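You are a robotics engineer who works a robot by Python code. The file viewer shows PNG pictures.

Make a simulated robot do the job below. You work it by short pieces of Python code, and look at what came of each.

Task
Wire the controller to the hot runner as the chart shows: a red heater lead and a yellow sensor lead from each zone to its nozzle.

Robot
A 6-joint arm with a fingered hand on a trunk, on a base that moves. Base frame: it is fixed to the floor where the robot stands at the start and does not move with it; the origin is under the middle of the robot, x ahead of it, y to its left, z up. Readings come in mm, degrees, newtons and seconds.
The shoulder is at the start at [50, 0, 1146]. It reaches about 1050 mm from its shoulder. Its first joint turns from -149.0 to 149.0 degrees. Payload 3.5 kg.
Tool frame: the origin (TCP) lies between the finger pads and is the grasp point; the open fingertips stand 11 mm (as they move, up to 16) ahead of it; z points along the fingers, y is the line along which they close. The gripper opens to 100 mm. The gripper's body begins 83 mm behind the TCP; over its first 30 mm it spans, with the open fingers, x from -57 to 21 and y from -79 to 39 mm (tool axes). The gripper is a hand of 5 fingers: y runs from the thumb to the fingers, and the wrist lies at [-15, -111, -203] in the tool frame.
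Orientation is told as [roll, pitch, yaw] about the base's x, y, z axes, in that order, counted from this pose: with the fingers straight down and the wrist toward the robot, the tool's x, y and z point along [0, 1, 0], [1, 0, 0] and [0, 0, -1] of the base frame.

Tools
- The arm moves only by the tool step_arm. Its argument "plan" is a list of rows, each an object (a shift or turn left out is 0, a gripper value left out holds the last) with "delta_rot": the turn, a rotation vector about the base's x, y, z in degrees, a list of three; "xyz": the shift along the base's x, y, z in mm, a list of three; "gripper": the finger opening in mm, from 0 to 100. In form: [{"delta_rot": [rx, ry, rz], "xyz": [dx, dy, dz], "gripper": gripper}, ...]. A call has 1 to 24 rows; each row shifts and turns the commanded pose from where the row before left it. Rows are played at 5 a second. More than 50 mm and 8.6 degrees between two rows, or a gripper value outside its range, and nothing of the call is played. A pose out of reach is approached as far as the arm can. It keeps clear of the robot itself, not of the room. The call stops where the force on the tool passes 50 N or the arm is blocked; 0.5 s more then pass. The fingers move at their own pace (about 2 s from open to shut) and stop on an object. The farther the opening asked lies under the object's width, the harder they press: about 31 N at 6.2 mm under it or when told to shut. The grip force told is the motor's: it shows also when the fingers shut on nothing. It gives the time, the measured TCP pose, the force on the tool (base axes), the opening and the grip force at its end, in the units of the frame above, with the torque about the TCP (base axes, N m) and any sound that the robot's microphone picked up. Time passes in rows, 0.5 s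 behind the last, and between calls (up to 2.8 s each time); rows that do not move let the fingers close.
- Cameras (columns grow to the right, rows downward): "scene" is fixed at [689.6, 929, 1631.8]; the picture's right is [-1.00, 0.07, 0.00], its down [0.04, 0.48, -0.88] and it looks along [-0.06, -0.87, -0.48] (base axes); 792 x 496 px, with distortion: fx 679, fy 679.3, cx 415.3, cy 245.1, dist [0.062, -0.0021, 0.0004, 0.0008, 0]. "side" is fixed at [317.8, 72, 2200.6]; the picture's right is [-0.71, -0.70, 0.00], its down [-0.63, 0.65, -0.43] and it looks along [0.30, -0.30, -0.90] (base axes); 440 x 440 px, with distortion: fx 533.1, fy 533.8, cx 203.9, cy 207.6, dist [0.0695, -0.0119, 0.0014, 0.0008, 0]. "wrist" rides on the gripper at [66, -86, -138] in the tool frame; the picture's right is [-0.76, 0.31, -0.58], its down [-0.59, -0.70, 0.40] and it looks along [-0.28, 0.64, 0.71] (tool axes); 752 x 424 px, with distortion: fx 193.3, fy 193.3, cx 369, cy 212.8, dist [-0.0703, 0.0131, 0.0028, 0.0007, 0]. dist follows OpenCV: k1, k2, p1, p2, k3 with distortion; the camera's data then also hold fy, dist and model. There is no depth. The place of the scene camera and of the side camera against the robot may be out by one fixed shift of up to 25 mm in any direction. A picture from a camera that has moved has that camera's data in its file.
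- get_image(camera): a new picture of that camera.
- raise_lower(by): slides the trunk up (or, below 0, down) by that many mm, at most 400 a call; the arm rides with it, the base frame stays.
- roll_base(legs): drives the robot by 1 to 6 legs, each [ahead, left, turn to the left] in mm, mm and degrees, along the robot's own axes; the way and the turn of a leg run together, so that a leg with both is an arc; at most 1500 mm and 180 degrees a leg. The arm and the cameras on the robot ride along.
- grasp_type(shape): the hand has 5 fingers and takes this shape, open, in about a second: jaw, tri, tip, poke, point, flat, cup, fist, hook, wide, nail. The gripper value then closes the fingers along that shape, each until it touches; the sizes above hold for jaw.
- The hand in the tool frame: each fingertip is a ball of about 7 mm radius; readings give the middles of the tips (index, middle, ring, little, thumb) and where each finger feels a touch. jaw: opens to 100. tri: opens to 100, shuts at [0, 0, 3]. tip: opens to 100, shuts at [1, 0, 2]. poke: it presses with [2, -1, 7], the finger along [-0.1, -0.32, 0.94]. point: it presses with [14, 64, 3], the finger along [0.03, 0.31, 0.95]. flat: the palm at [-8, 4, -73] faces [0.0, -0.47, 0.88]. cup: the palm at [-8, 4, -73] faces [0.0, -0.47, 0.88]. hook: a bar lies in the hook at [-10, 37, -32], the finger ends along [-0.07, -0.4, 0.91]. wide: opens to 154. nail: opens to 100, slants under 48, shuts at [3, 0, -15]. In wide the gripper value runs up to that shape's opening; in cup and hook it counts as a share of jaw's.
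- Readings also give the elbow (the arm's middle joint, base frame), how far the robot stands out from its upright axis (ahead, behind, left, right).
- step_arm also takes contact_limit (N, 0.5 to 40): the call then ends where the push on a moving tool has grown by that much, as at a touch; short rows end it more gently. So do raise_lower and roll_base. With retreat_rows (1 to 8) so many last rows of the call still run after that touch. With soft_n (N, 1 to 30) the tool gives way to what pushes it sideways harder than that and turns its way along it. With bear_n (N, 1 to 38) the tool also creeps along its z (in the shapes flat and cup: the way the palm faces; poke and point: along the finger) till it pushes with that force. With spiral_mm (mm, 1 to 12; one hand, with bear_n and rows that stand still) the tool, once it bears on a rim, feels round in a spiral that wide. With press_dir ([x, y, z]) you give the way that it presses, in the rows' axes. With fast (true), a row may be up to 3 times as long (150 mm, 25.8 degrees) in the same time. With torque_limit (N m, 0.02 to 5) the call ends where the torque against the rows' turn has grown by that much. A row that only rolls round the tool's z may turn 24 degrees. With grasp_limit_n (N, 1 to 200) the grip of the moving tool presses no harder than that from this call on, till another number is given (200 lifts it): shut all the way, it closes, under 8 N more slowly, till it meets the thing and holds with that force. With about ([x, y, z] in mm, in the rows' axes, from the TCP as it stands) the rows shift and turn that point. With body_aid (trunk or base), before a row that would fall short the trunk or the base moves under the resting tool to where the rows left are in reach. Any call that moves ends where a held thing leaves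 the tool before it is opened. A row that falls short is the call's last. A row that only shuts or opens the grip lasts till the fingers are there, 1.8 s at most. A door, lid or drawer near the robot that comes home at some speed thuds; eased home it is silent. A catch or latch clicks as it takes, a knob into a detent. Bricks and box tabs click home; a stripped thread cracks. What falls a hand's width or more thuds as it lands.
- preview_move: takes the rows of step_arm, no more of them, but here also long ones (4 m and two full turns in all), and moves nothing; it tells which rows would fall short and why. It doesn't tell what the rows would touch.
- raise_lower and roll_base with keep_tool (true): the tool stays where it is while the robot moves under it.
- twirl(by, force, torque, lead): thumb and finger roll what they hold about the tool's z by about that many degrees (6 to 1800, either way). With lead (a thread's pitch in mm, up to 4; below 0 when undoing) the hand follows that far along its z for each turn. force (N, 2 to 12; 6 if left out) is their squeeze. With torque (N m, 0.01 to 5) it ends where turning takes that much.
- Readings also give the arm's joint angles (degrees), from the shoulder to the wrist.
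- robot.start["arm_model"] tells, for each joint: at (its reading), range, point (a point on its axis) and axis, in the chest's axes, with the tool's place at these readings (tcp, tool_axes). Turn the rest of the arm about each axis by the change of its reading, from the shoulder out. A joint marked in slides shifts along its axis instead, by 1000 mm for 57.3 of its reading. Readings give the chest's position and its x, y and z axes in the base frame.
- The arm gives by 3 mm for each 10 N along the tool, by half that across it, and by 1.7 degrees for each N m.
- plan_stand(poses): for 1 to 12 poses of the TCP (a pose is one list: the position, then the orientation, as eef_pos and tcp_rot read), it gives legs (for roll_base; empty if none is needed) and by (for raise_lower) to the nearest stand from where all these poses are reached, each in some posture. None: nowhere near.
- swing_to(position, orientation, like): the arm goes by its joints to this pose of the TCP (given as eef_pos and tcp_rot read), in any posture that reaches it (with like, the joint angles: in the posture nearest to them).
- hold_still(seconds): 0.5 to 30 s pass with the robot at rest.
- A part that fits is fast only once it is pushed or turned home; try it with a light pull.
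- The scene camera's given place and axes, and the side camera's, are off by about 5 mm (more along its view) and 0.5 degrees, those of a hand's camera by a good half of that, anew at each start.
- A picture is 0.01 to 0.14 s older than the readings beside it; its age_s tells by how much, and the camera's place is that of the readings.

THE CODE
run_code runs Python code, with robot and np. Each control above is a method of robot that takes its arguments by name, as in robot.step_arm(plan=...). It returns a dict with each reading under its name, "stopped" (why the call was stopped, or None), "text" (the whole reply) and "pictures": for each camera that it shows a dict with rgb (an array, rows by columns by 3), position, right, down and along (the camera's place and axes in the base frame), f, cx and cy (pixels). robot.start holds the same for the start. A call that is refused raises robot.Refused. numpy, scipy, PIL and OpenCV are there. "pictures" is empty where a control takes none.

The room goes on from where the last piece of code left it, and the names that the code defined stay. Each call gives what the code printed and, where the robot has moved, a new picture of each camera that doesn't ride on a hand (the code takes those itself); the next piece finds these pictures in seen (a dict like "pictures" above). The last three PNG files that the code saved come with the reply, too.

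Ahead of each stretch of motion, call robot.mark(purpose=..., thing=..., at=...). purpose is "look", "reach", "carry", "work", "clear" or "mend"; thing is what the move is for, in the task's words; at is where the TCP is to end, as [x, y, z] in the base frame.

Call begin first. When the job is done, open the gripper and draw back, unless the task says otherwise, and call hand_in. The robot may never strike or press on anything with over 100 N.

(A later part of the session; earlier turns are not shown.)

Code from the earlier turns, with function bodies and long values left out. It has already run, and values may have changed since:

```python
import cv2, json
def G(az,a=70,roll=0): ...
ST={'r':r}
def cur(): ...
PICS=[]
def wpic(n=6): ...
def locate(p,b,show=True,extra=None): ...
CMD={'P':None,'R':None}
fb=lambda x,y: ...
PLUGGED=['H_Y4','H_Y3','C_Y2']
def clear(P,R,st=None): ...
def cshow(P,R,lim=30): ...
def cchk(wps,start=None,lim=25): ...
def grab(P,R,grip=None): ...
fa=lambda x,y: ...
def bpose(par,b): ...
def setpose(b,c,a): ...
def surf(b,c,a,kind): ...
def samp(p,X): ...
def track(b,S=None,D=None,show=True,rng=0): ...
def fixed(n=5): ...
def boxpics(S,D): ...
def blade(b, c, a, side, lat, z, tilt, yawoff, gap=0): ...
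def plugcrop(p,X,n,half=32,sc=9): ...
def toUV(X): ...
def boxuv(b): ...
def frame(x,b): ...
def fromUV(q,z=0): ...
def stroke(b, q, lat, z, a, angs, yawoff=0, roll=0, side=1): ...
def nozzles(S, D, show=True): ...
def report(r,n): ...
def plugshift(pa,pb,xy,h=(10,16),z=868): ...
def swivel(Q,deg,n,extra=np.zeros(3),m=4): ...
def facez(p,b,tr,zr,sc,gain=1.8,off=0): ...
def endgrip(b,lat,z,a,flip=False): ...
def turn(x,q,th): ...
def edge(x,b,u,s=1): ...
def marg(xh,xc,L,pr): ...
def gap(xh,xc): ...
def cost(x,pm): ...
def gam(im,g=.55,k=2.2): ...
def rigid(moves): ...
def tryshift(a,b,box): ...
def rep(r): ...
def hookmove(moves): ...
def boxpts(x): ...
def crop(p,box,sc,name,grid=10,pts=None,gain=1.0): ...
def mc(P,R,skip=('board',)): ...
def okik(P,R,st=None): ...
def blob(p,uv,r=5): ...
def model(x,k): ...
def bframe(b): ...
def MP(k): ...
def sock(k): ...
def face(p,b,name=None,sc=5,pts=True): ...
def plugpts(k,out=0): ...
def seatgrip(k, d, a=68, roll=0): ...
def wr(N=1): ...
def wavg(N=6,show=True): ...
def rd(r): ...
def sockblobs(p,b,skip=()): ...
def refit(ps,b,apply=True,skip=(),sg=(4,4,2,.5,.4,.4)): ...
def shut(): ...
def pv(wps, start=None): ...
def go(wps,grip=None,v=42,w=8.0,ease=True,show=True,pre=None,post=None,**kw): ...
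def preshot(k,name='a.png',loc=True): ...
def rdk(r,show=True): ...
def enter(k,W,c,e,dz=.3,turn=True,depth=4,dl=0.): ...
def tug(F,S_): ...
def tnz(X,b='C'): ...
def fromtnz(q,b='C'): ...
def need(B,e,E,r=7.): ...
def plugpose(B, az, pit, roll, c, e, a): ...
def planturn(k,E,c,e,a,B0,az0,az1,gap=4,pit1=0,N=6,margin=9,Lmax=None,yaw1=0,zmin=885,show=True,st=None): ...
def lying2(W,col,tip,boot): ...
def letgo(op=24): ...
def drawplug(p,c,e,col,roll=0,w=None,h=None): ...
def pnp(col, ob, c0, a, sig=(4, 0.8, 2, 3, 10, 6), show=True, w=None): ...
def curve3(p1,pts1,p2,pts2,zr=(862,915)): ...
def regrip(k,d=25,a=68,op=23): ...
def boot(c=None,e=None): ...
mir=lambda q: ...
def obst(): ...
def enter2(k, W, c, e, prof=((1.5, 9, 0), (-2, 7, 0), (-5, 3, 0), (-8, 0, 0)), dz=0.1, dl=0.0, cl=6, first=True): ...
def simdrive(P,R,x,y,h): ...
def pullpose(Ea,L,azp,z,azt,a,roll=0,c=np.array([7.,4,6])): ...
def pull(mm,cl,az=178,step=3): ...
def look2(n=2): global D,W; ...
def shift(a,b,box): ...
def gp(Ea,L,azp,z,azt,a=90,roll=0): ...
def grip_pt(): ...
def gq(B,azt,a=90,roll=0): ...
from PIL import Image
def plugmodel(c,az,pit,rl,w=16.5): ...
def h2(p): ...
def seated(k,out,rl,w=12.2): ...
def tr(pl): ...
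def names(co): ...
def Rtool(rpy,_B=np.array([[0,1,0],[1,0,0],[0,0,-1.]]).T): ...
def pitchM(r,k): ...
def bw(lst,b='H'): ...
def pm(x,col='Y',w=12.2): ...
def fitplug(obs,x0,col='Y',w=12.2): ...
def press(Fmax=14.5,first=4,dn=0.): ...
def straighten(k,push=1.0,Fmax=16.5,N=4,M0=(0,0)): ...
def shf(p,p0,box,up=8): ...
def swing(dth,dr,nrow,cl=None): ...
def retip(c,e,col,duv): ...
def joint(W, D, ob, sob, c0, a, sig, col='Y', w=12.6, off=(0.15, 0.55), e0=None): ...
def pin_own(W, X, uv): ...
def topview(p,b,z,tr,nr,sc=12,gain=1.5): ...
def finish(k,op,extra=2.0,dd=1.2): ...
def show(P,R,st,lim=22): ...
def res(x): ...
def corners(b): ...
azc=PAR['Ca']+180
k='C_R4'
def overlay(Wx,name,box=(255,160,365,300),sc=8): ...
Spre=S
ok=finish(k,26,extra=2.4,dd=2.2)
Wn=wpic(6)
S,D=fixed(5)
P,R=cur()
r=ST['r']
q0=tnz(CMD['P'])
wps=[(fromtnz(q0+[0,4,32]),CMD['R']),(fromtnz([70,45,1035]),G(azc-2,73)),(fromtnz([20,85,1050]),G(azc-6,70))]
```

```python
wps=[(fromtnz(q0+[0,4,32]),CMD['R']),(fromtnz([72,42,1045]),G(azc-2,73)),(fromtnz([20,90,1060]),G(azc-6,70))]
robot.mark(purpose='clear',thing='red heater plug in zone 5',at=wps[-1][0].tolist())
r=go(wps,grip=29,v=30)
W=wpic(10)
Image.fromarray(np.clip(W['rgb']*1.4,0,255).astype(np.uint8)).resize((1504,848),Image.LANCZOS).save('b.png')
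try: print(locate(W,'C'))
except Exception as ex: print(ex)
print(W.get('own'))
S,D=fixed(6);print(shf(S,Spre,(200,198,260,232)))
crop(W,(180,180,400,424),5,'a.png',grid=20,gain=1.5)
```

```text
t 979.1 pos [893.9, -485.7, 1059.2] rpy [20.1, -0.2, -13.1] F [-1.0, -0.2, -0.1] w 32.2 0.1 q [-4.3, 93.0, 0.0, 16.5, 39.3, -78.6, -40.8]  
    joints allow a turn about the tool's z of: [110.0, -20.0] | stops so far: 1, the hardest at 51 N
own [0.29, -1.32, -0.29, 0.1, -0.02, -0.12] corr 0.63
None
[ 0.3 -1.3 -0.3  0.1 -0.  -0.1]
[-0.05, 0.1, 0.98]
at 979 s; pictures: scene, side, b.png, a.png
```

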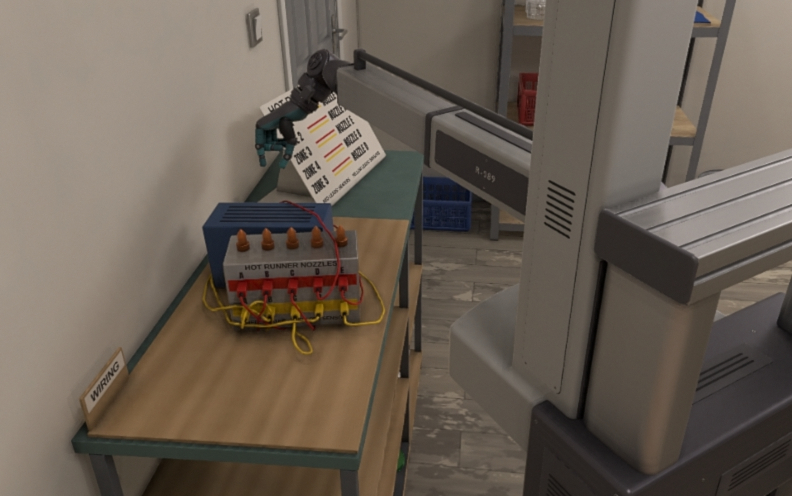

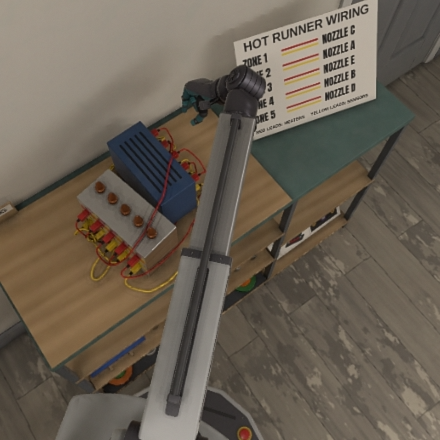

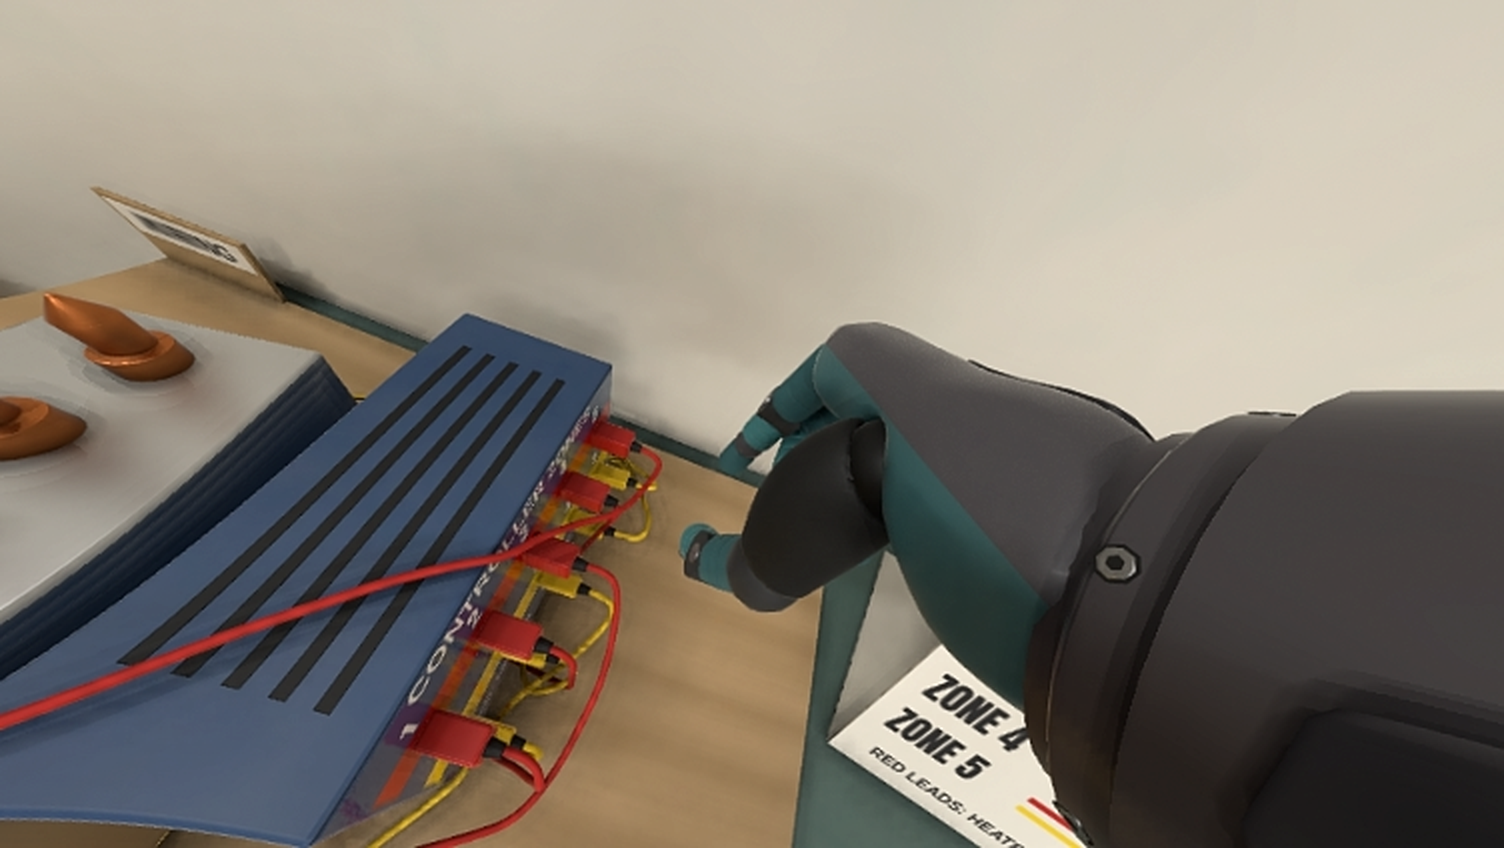

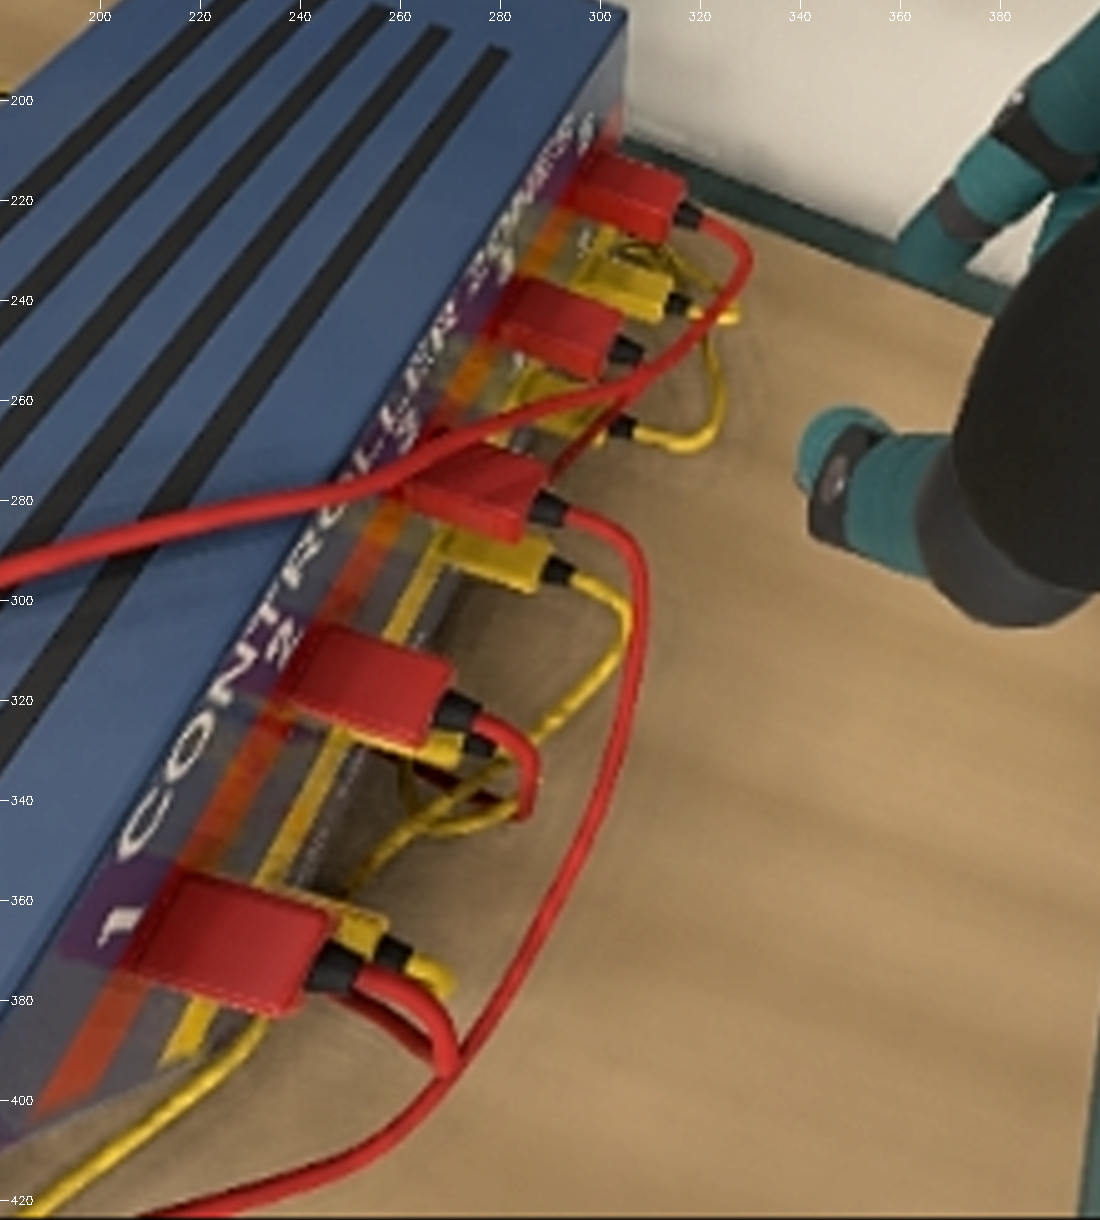

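```python
a=topview(W,'C',971,(-115,115),(-8,48),sc=6.5);b=topview(W,'C',914,(-115,115),(-8,48),sc=6.5)
for im in (a,b):
    yy=int((28+8)*6.5)
    for x in range(60,im.shape[1],24): cv2.line(im,(x,yy),(x+5,yy),(0,255,255))
Image.fromarray(np.vstack([a,b])).save('a.png')
S,D=fixed(12)
crop(S,(195,190,395,365),7,'b.png',grid=20,gain=1.5)
crop(D,(65,110,215,300),6,'c.png',grid=20,gain=1.4)
```

```text
at 979 s; pictures: a.png, b.png, c.png
```

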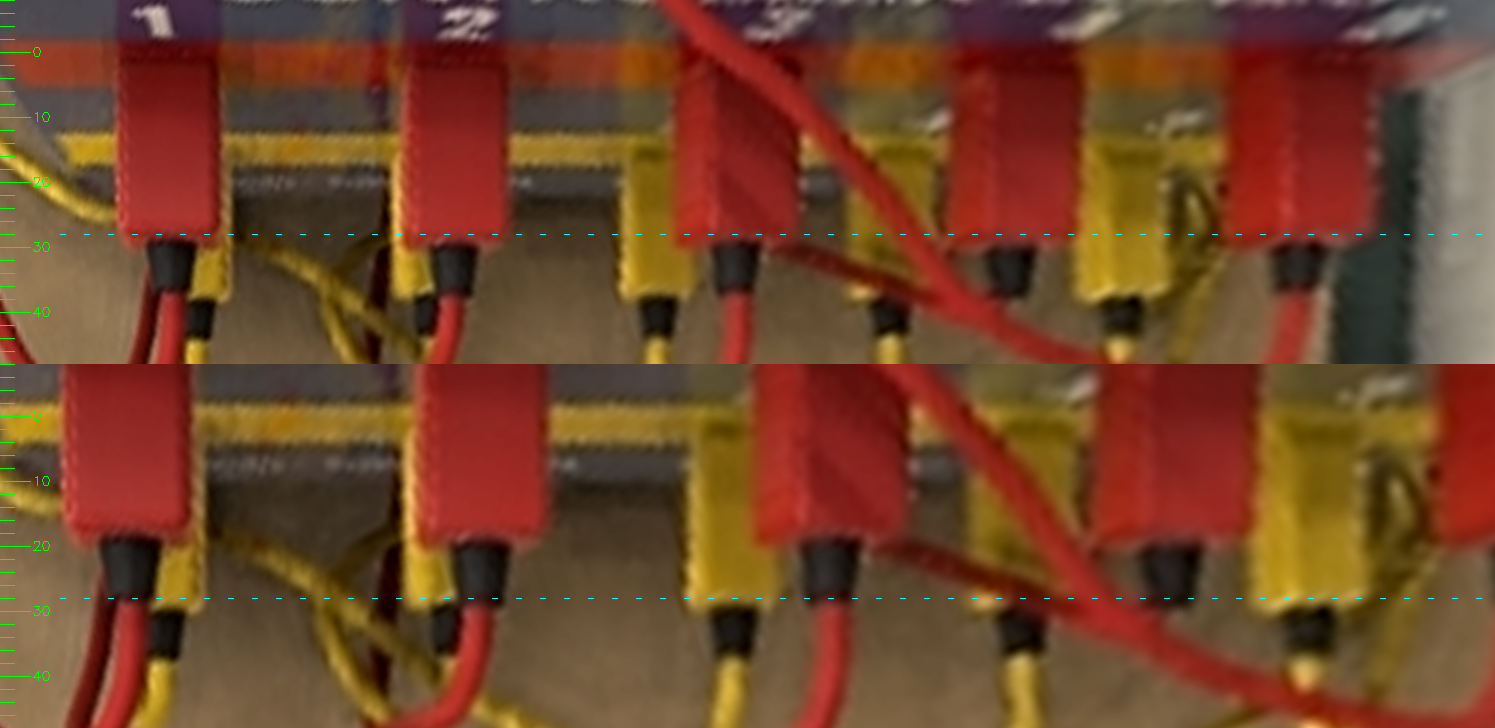

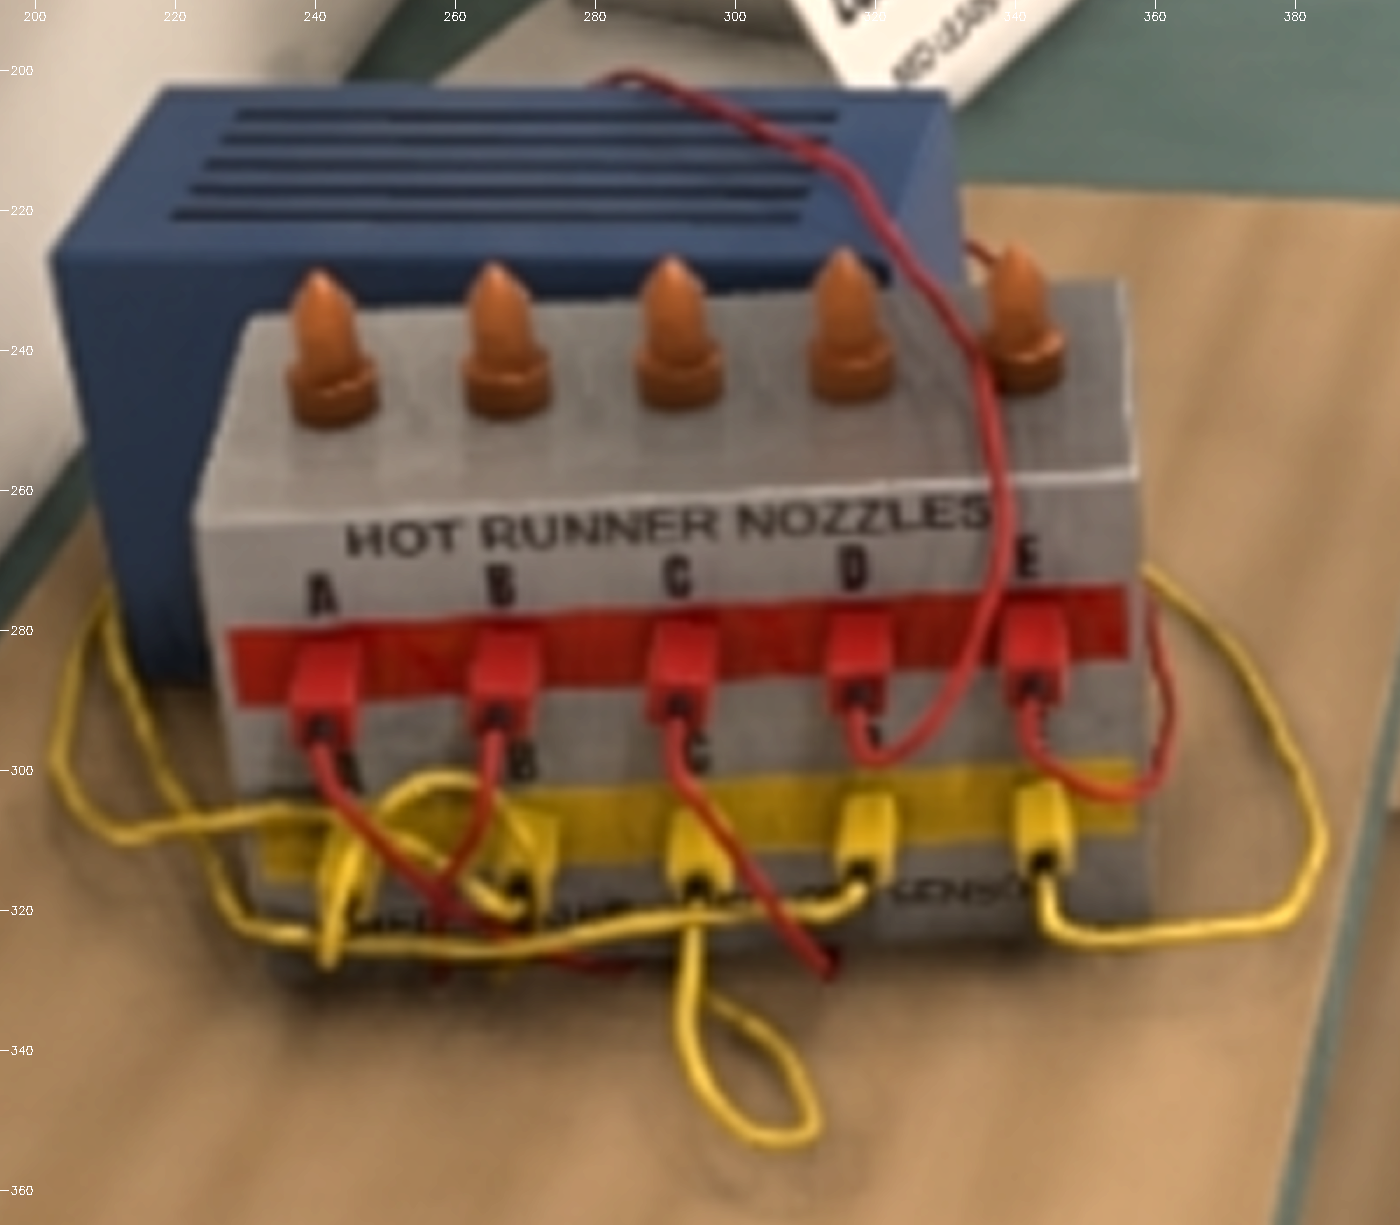

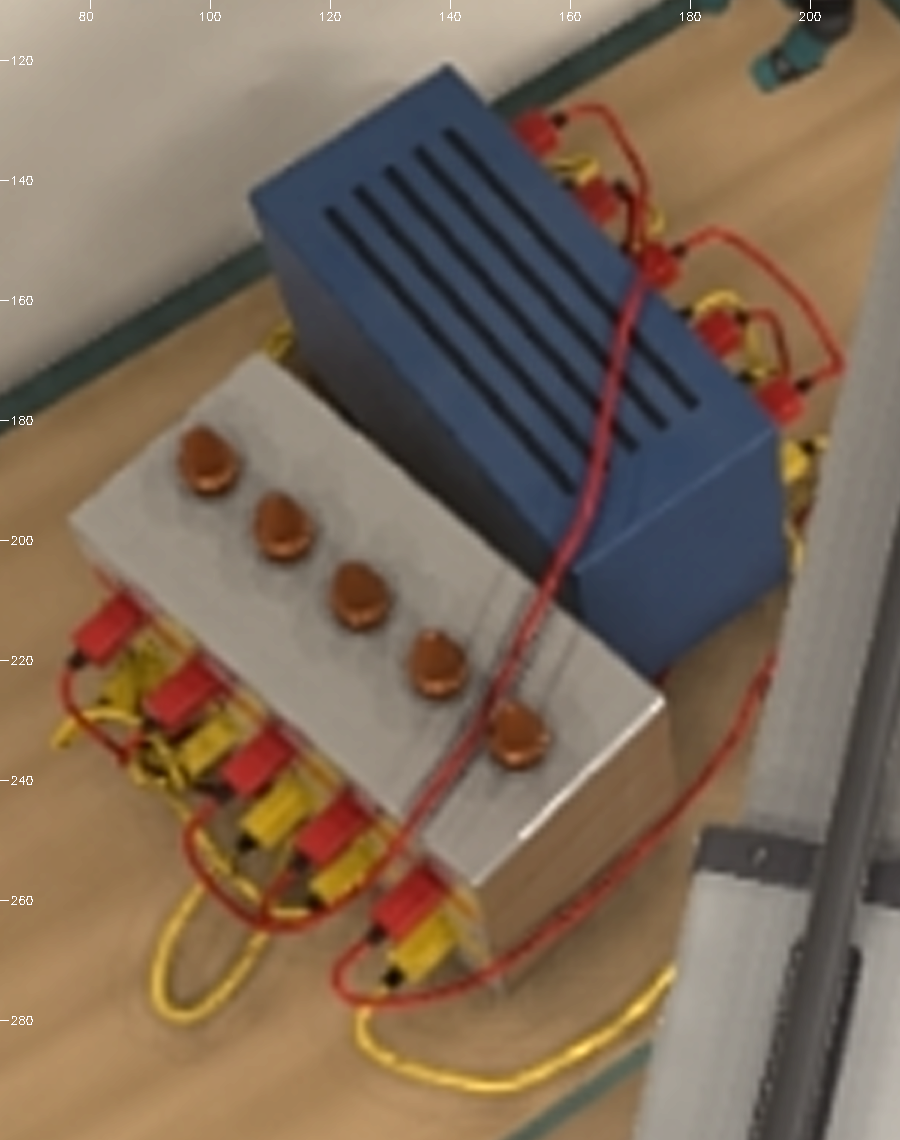

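```python
def topviewF(p,b,z,tr,nr,sc=6.5,gain=1.5):
    return topview(p,b,z,tr,nr,sc,gain)
a=topview(D,'H',970,(-115,115),(-8,48),sc=6.5);b=topview(D,'H',913,(-115,115),(-8,48),sc=6.5)
for im in (a,b):
    yy=int((28+8)*6.5)
    for x in range(60,im.shape[1],24): cv2.line(im,(x,yy),(x+5,yy),(0,255,255))
Image.fromarray(np.vstack([a,b])).save('a.png')
S0=robot.start['pictures']['scene']['rgb'];D0=robot.start['pictures']['side']['rgb']
Image.fromarray(np.vstack([crop(S0,(60,50,460,470),1.8,None,grid=0,gain=1.3),crop(S['rgb'],(60,50,460,470),1.8,None,grid=0,gain=1.3)]).reshape(2,756,720,3).transpose(1,0,2,3).reshape(756,1440,3)).save('b.png')
Image.fromarray(np.hstack([crop(D0,(0,0,440,400),1.7,None,grid=0,gain=1.3),crop(D['rgb'],(0,0,440,400),1.7,None,grid=0,gain=1.3)])).save('c.png')
print(PLUGGED)
```

```text
['H_Y4', 'C_Y2', 'C_Y4', 'C_Y3', 'C_Y0', 'C_Y1', 'C_R0', 'C_R1', 'C_R3', 'H_Y2', 'H_Y0', 'H_Y1', 'H_R1', 'H_R4', 'H_R0', 'H_Y3', 'H_R2', 'H_R3', 'C_R2', 'C_R4']
at 979 s; pictures: a.png, b.png, c.png
```

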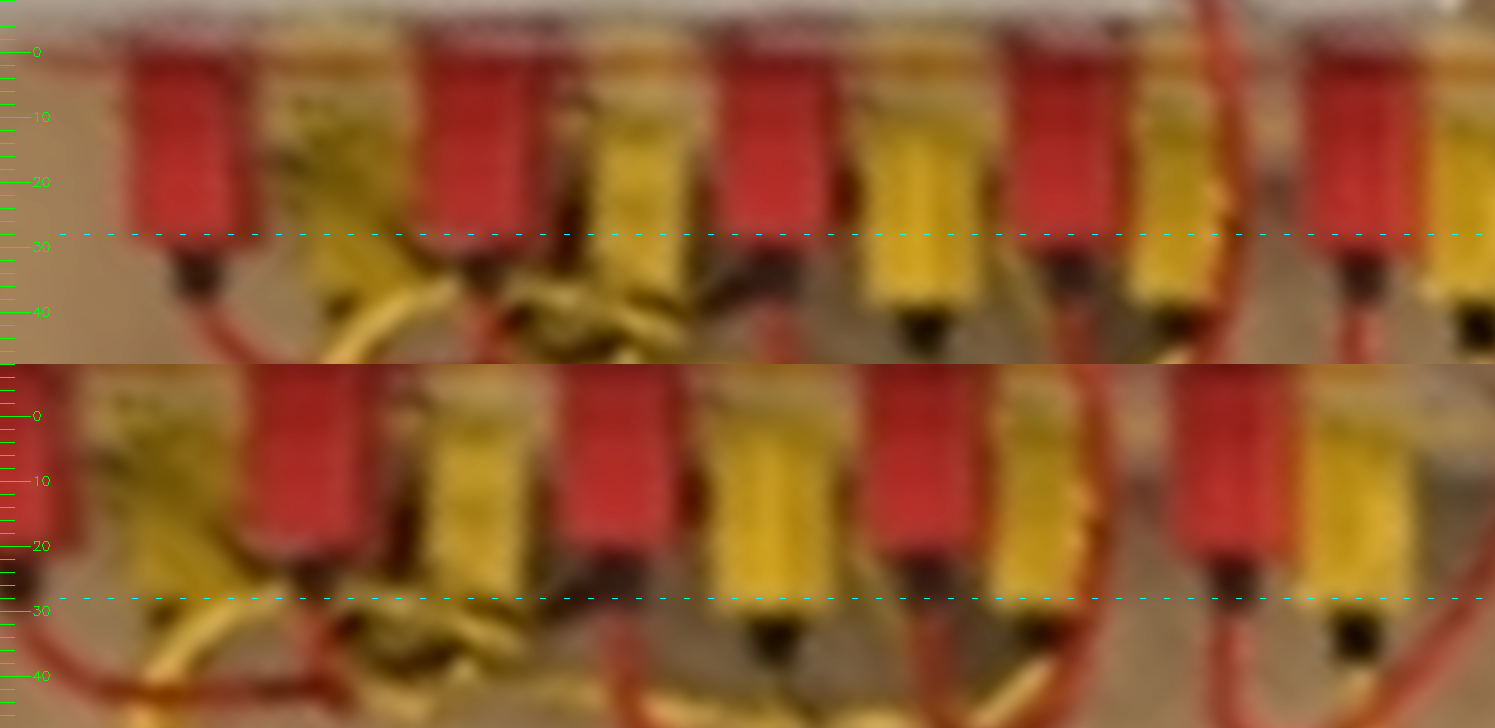

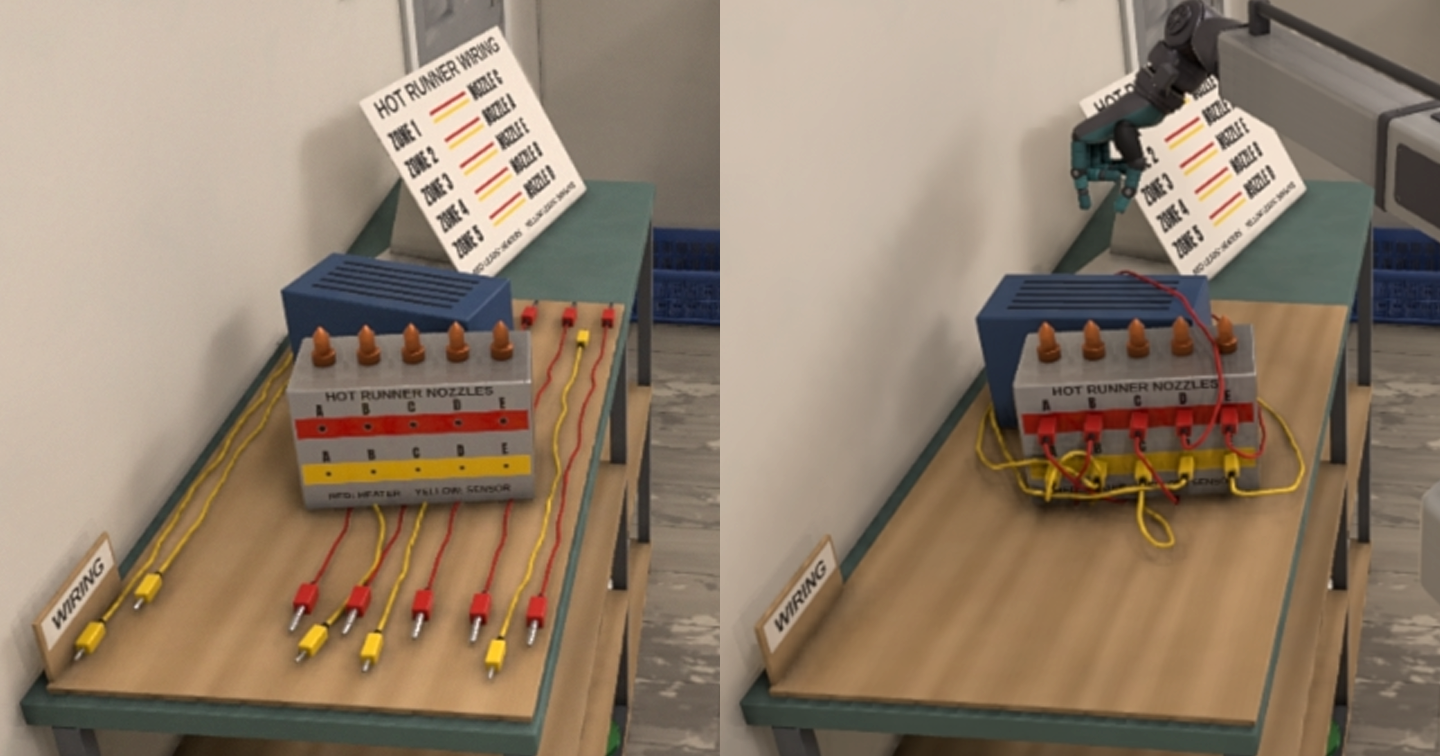

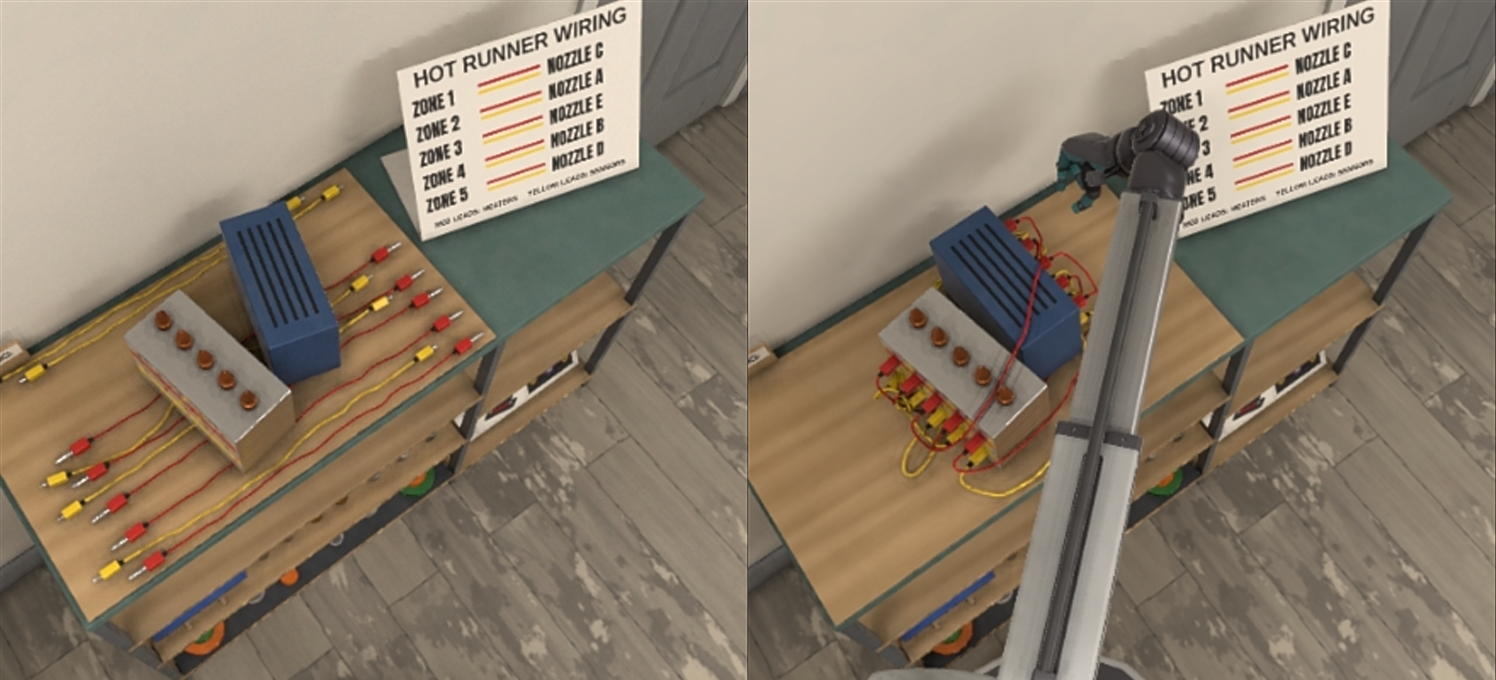

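```python
print(len(PICS))
for i,p in enumerate(PICS):
    if p['P'][0]>930: print(i,p['P'].round(),end=' | ')
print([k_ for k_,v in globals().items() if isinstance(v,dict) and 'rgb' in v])
```

```text
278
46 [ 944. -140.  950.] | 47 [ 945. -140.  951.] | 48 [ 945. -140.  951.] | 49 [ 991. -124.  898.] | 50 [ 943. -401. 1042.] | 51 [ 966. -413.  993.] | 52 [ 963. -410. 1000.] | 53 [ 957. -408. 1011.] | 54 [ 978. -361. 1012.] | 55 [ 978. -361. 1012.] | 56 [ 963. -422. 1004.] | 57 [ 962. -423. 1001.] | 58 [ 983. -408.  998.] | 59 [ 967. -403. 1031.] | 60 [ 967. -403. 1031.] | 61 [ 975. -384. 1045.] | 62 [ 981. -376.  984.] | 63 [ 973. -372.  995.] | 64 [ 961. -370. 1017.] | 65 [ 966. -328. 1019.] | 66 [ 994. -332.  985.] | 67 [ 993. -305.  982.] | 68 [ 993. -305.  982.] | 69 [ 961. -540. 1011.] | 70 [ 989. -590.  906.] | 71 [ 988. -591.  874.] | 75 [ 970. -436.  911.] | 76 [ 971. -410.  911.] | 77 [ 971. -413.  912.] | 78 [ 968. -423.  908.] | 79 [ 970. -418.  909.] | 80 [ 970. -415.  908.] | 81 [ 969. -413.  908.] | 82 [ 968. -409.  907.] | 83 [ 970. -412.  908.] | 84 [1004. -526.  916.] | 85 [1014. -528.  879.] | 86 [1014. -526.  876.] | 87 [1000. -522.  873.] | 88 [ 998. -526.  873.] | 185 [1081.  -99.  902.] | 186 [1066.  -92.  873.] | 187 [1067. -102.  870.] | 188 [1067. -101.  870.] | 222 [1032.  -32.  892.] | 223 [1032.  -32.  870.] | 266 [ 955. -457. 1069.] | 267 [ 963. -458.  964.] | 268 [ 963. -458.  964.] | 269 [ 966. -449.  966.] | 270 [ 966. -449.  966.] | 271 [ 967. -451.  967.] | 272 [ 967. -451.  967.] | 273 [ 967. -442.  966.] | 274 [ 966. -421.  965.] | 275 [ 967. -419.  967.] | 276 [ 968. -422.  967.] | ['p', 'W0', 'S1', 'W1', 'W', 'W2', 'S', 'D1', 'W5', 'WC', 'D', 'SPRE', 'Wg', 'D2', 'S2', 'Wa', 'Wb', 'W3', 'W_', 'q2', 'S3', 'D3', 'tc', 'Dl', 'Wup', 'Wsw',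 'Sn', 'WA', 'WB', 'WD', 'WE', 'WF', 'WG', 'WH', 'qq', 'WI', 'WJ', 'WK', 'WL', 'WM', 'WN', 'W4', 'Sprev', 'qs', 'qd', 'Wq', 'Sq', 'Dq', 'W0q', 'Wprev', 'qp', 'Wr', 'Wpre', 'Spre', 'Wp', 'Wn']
at 979 s; pictures: none, as the robot has not moved
```

```python
def sheet(ids,name,g=1.4):
    ims=[]
    for i in ids:
        im=np.clip(PICS[i]['rgb']*g,0,255).astype(np.uint8).copy();cv2.putText(im,str(i),(5,25),0,.8,(0,255,0),2);ims.append(im)
    while len(ims)%2: ims.append(ims[0]*0)
    Image.fromarray(np.vstack([np.hstack(ims[j:j+2]) for j in range(0,len(ims),2)])).save(name)
sheet([69,70,71,75,84,88],'a.png');sheet([184,185,186,189,221,222],'b.png')
print([(i,PICS[i]['P'].round().tolist()) for i in list(range(178,196))+list(range(218,230))])
```

```text
[(178, [745.0, -128.0, 909.0]), (179, [902.0, 62.0, 896.0]), (180, [898.0, 63.0, 873.0]), (181, [921.0, -107.0, 913.0]), (182, [927.0, -123.0, 916.0]), (183, [929.0, -128.0, 913.0]), (184, [927.0, -125.0, 912.0]), (185, [1081.0, -99.0, 902.0]), (186, [1066.0, -92.0, 873.0]), (187, [1067.0, -102.0, 870.0]), (188, [1067.0, -101.0, 870.0]), (189, [876.0, -108.0, 914.0]), (190, [876.0, -108.0, 914.0]), (191, [865.0, -93.0, 889.0]), (192, [867.0, -100.0, 872.0]), (193, [867.0, -100.0, 872.0]), (194, [878.0, -105.0, 909.0]), (195, [883.0, -125.0, 907.0]), (218, [919.0, -98.0, 958.0]), (219, [921.0, -106.0, 967.0]), (220, [924.0, -113.0, 969.0]), (221, [927.0, -128.0, 969.0]), (222, [1032.0, -32.0, 892.0]), (223, [1032.0, -32.0, 870.0]), (224, [865.0, -61.0, 947.0]), (225, [865.0, -61.0, 947.0]), (226, [874.0, -41.0, 888.0]), (227, [863.0, -37.0, 872.0]), (228, [864.0, -36.0, 871.0]), (229, [790.0, -108.0, 909.0])]
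at 979 s; pictures: a.png, b.png
```

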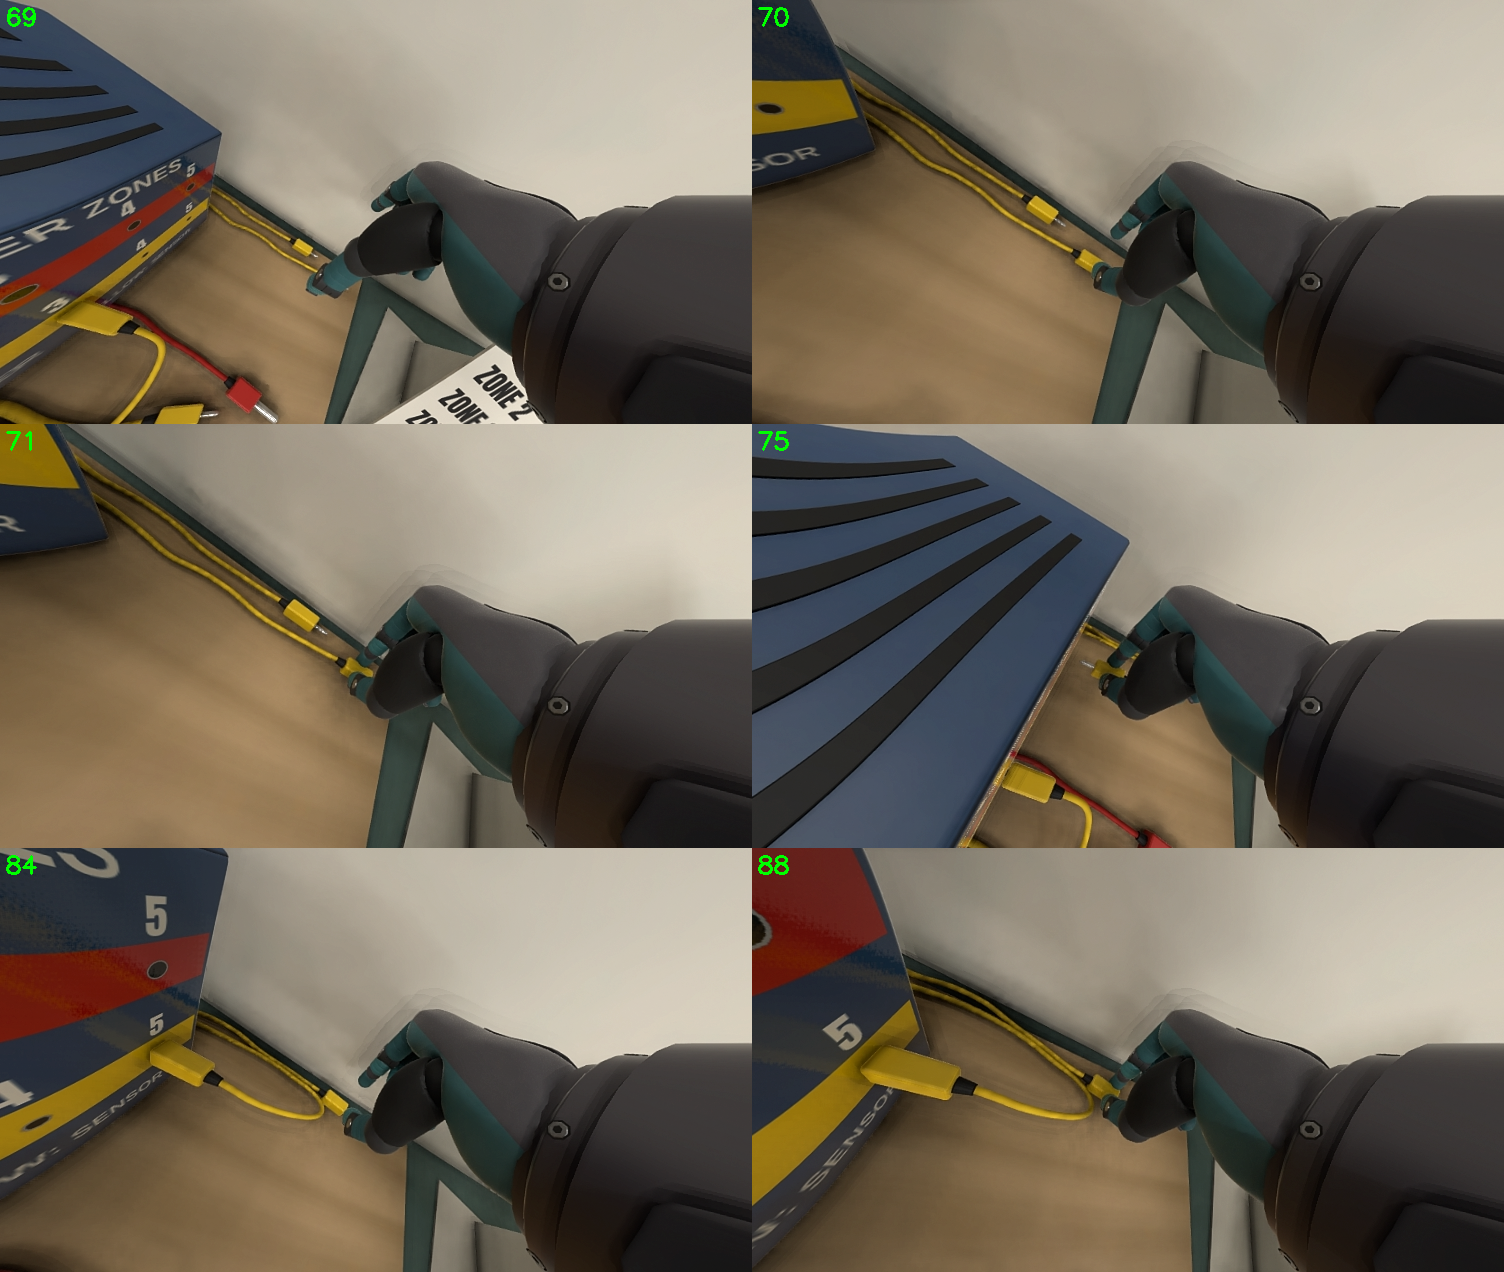

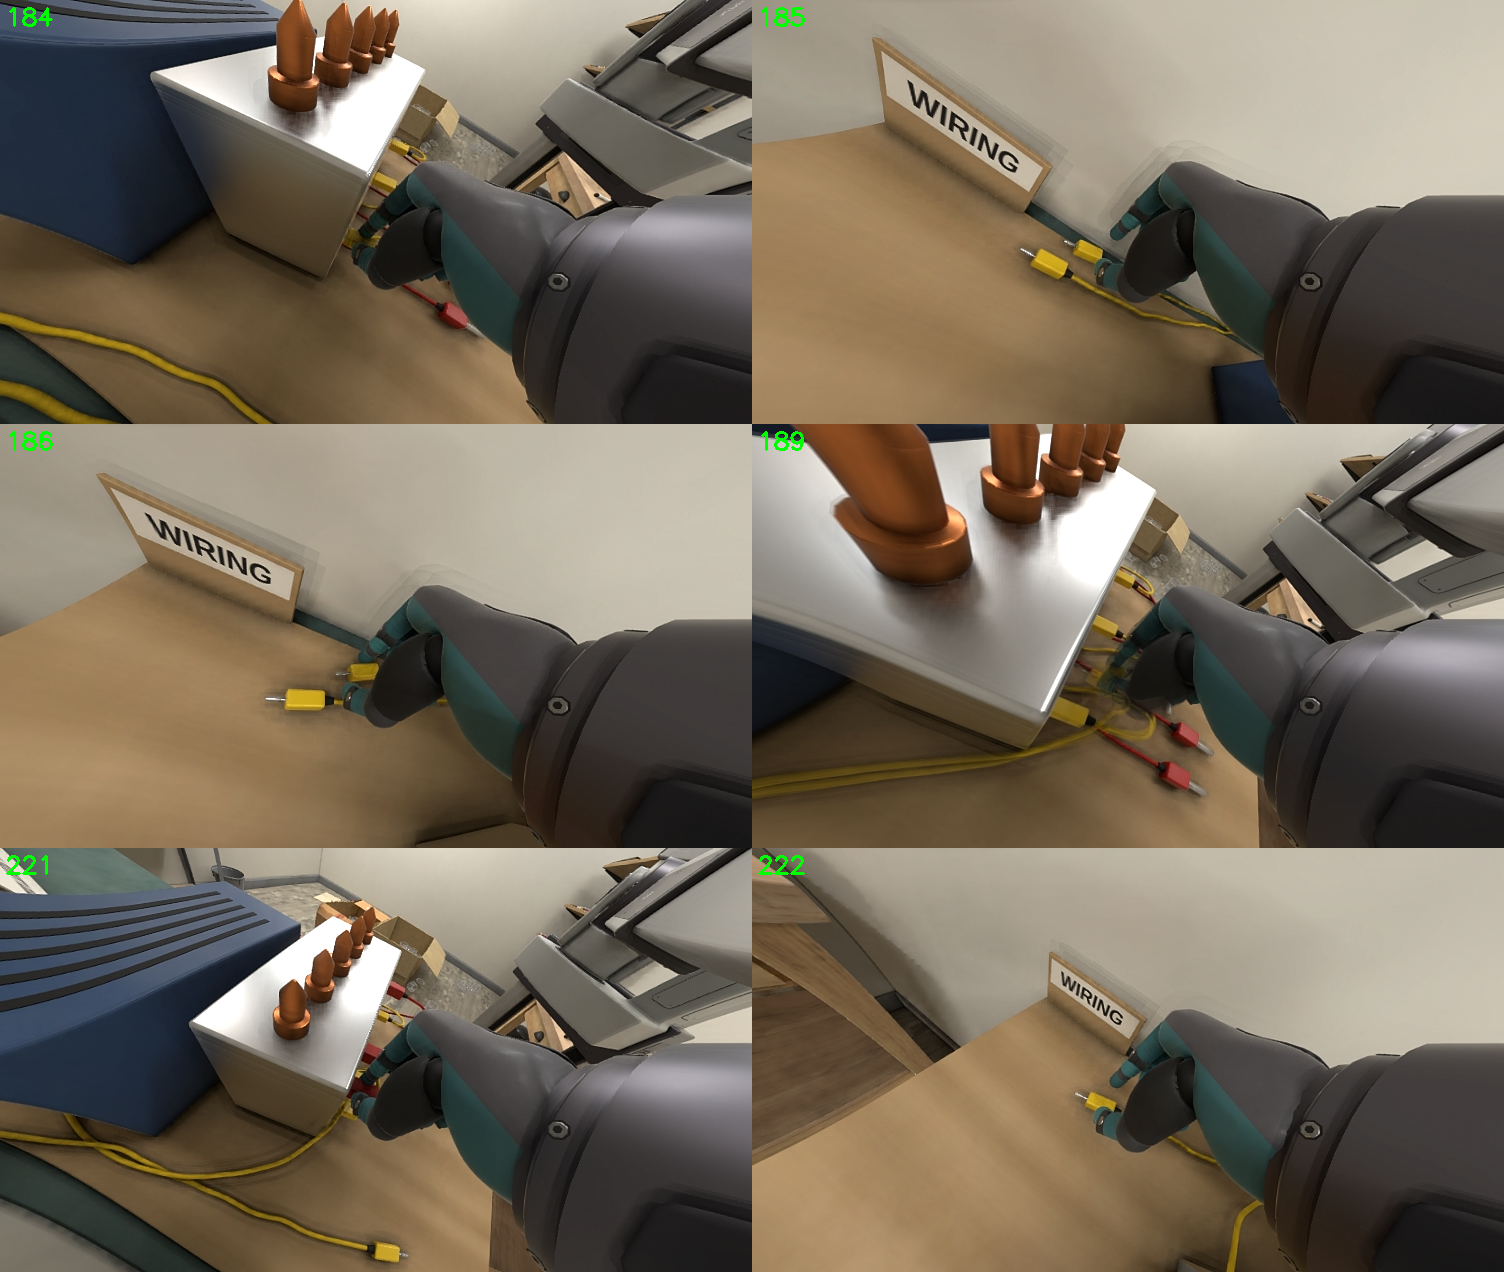

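```python
wps=[(np.array([830,-440,1130.]),G(azc-8,70)),(np.array([715,-330,1200.]),G(azc-10,70))]
ok=cchk(wps,lim=60);print(pv(wps))
if ok and pv(wps)[0]:
    robot.mark(purpose='clear',thing='wired controller and hot runner',at=wps[-1][0].tolist())
    r=go(wps,grip=100,post=[{}])
    S2_,D2_=fixed(10)
    print('controller shift px',shf(S2_,S,(200,198,260,232)),'runner',shf(S2_,S,(225,235,358,330)))
    crop(D2_,(55,105,235,300),6,'c.png',grid=0,gain=1.4)
    print(r['text'])
```

```text
rows 8 ok min [ -4.5  93.1 563.1  38.5 -92.8 -40.8] max [  2.6 108.9 766.9  39.1 -78.6 -33.3]
clearance {}
(True, 'every row is in reach')
t 981.2 pos [714.7, -329.7, 1198.4] rpy [19.7, -0.1, -17.3] F [0.0, 0.9, 0.5] w 100.1 0.0 q [2.7, 108.7, 0.0, 4.7, 39.0, -92.6, -33.3]  
    joints allow a turn about the tool's z of: [110.0, -20.0] | stops so far: 1, the hardest at 51 N
controller shift px [-0.02, -0.02, 1.0] runner [-0.02, -0.05, 0.98]
t: 981.2
eef_pos: [714.7, -329.7, 1198.4]
tcp_rot: [19.7, -0.1, -17.3]
force: [0.0, 0.9, 0.5]
moment: [-0.02, 0.01, 0.02]
grip_width: 100.1
grasp_force: 0.0
shape: tip
fingertips: [[0.6, 55.4, -1.8], [-8.9, -12.4, -32.1], [-22.7, -17.2, -41.1], [-32.8, -15.9, -49.5], [-0.7, -57.9, 3.2]]
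joint angles: [2.7, 108.7, 0.0, 4.7, 39.0, -92.6, -33.3]
elbow: [543.0, -288.8, 1352.0]
joints allow a turn about the tool's z of: [110.0, -20.0]
trunk travel left (down, up): [-699.0, 11.0]
robot x, y, heading: [333.1, 153.4, -62.2]
stands out: [679.0, 350.0, 310.0, 318.0]
chest position: [334.5, 151.8, 1203.5]
chest axes: [[0.4667, -0.8844, 0.0007], [0.8844, 0.4667, -0.0007], [0.0003, 0.0009, 1.0]]
stops so far: 1, the hardest at 51 N
at 981 s; pictures: scene, side, c.png
```

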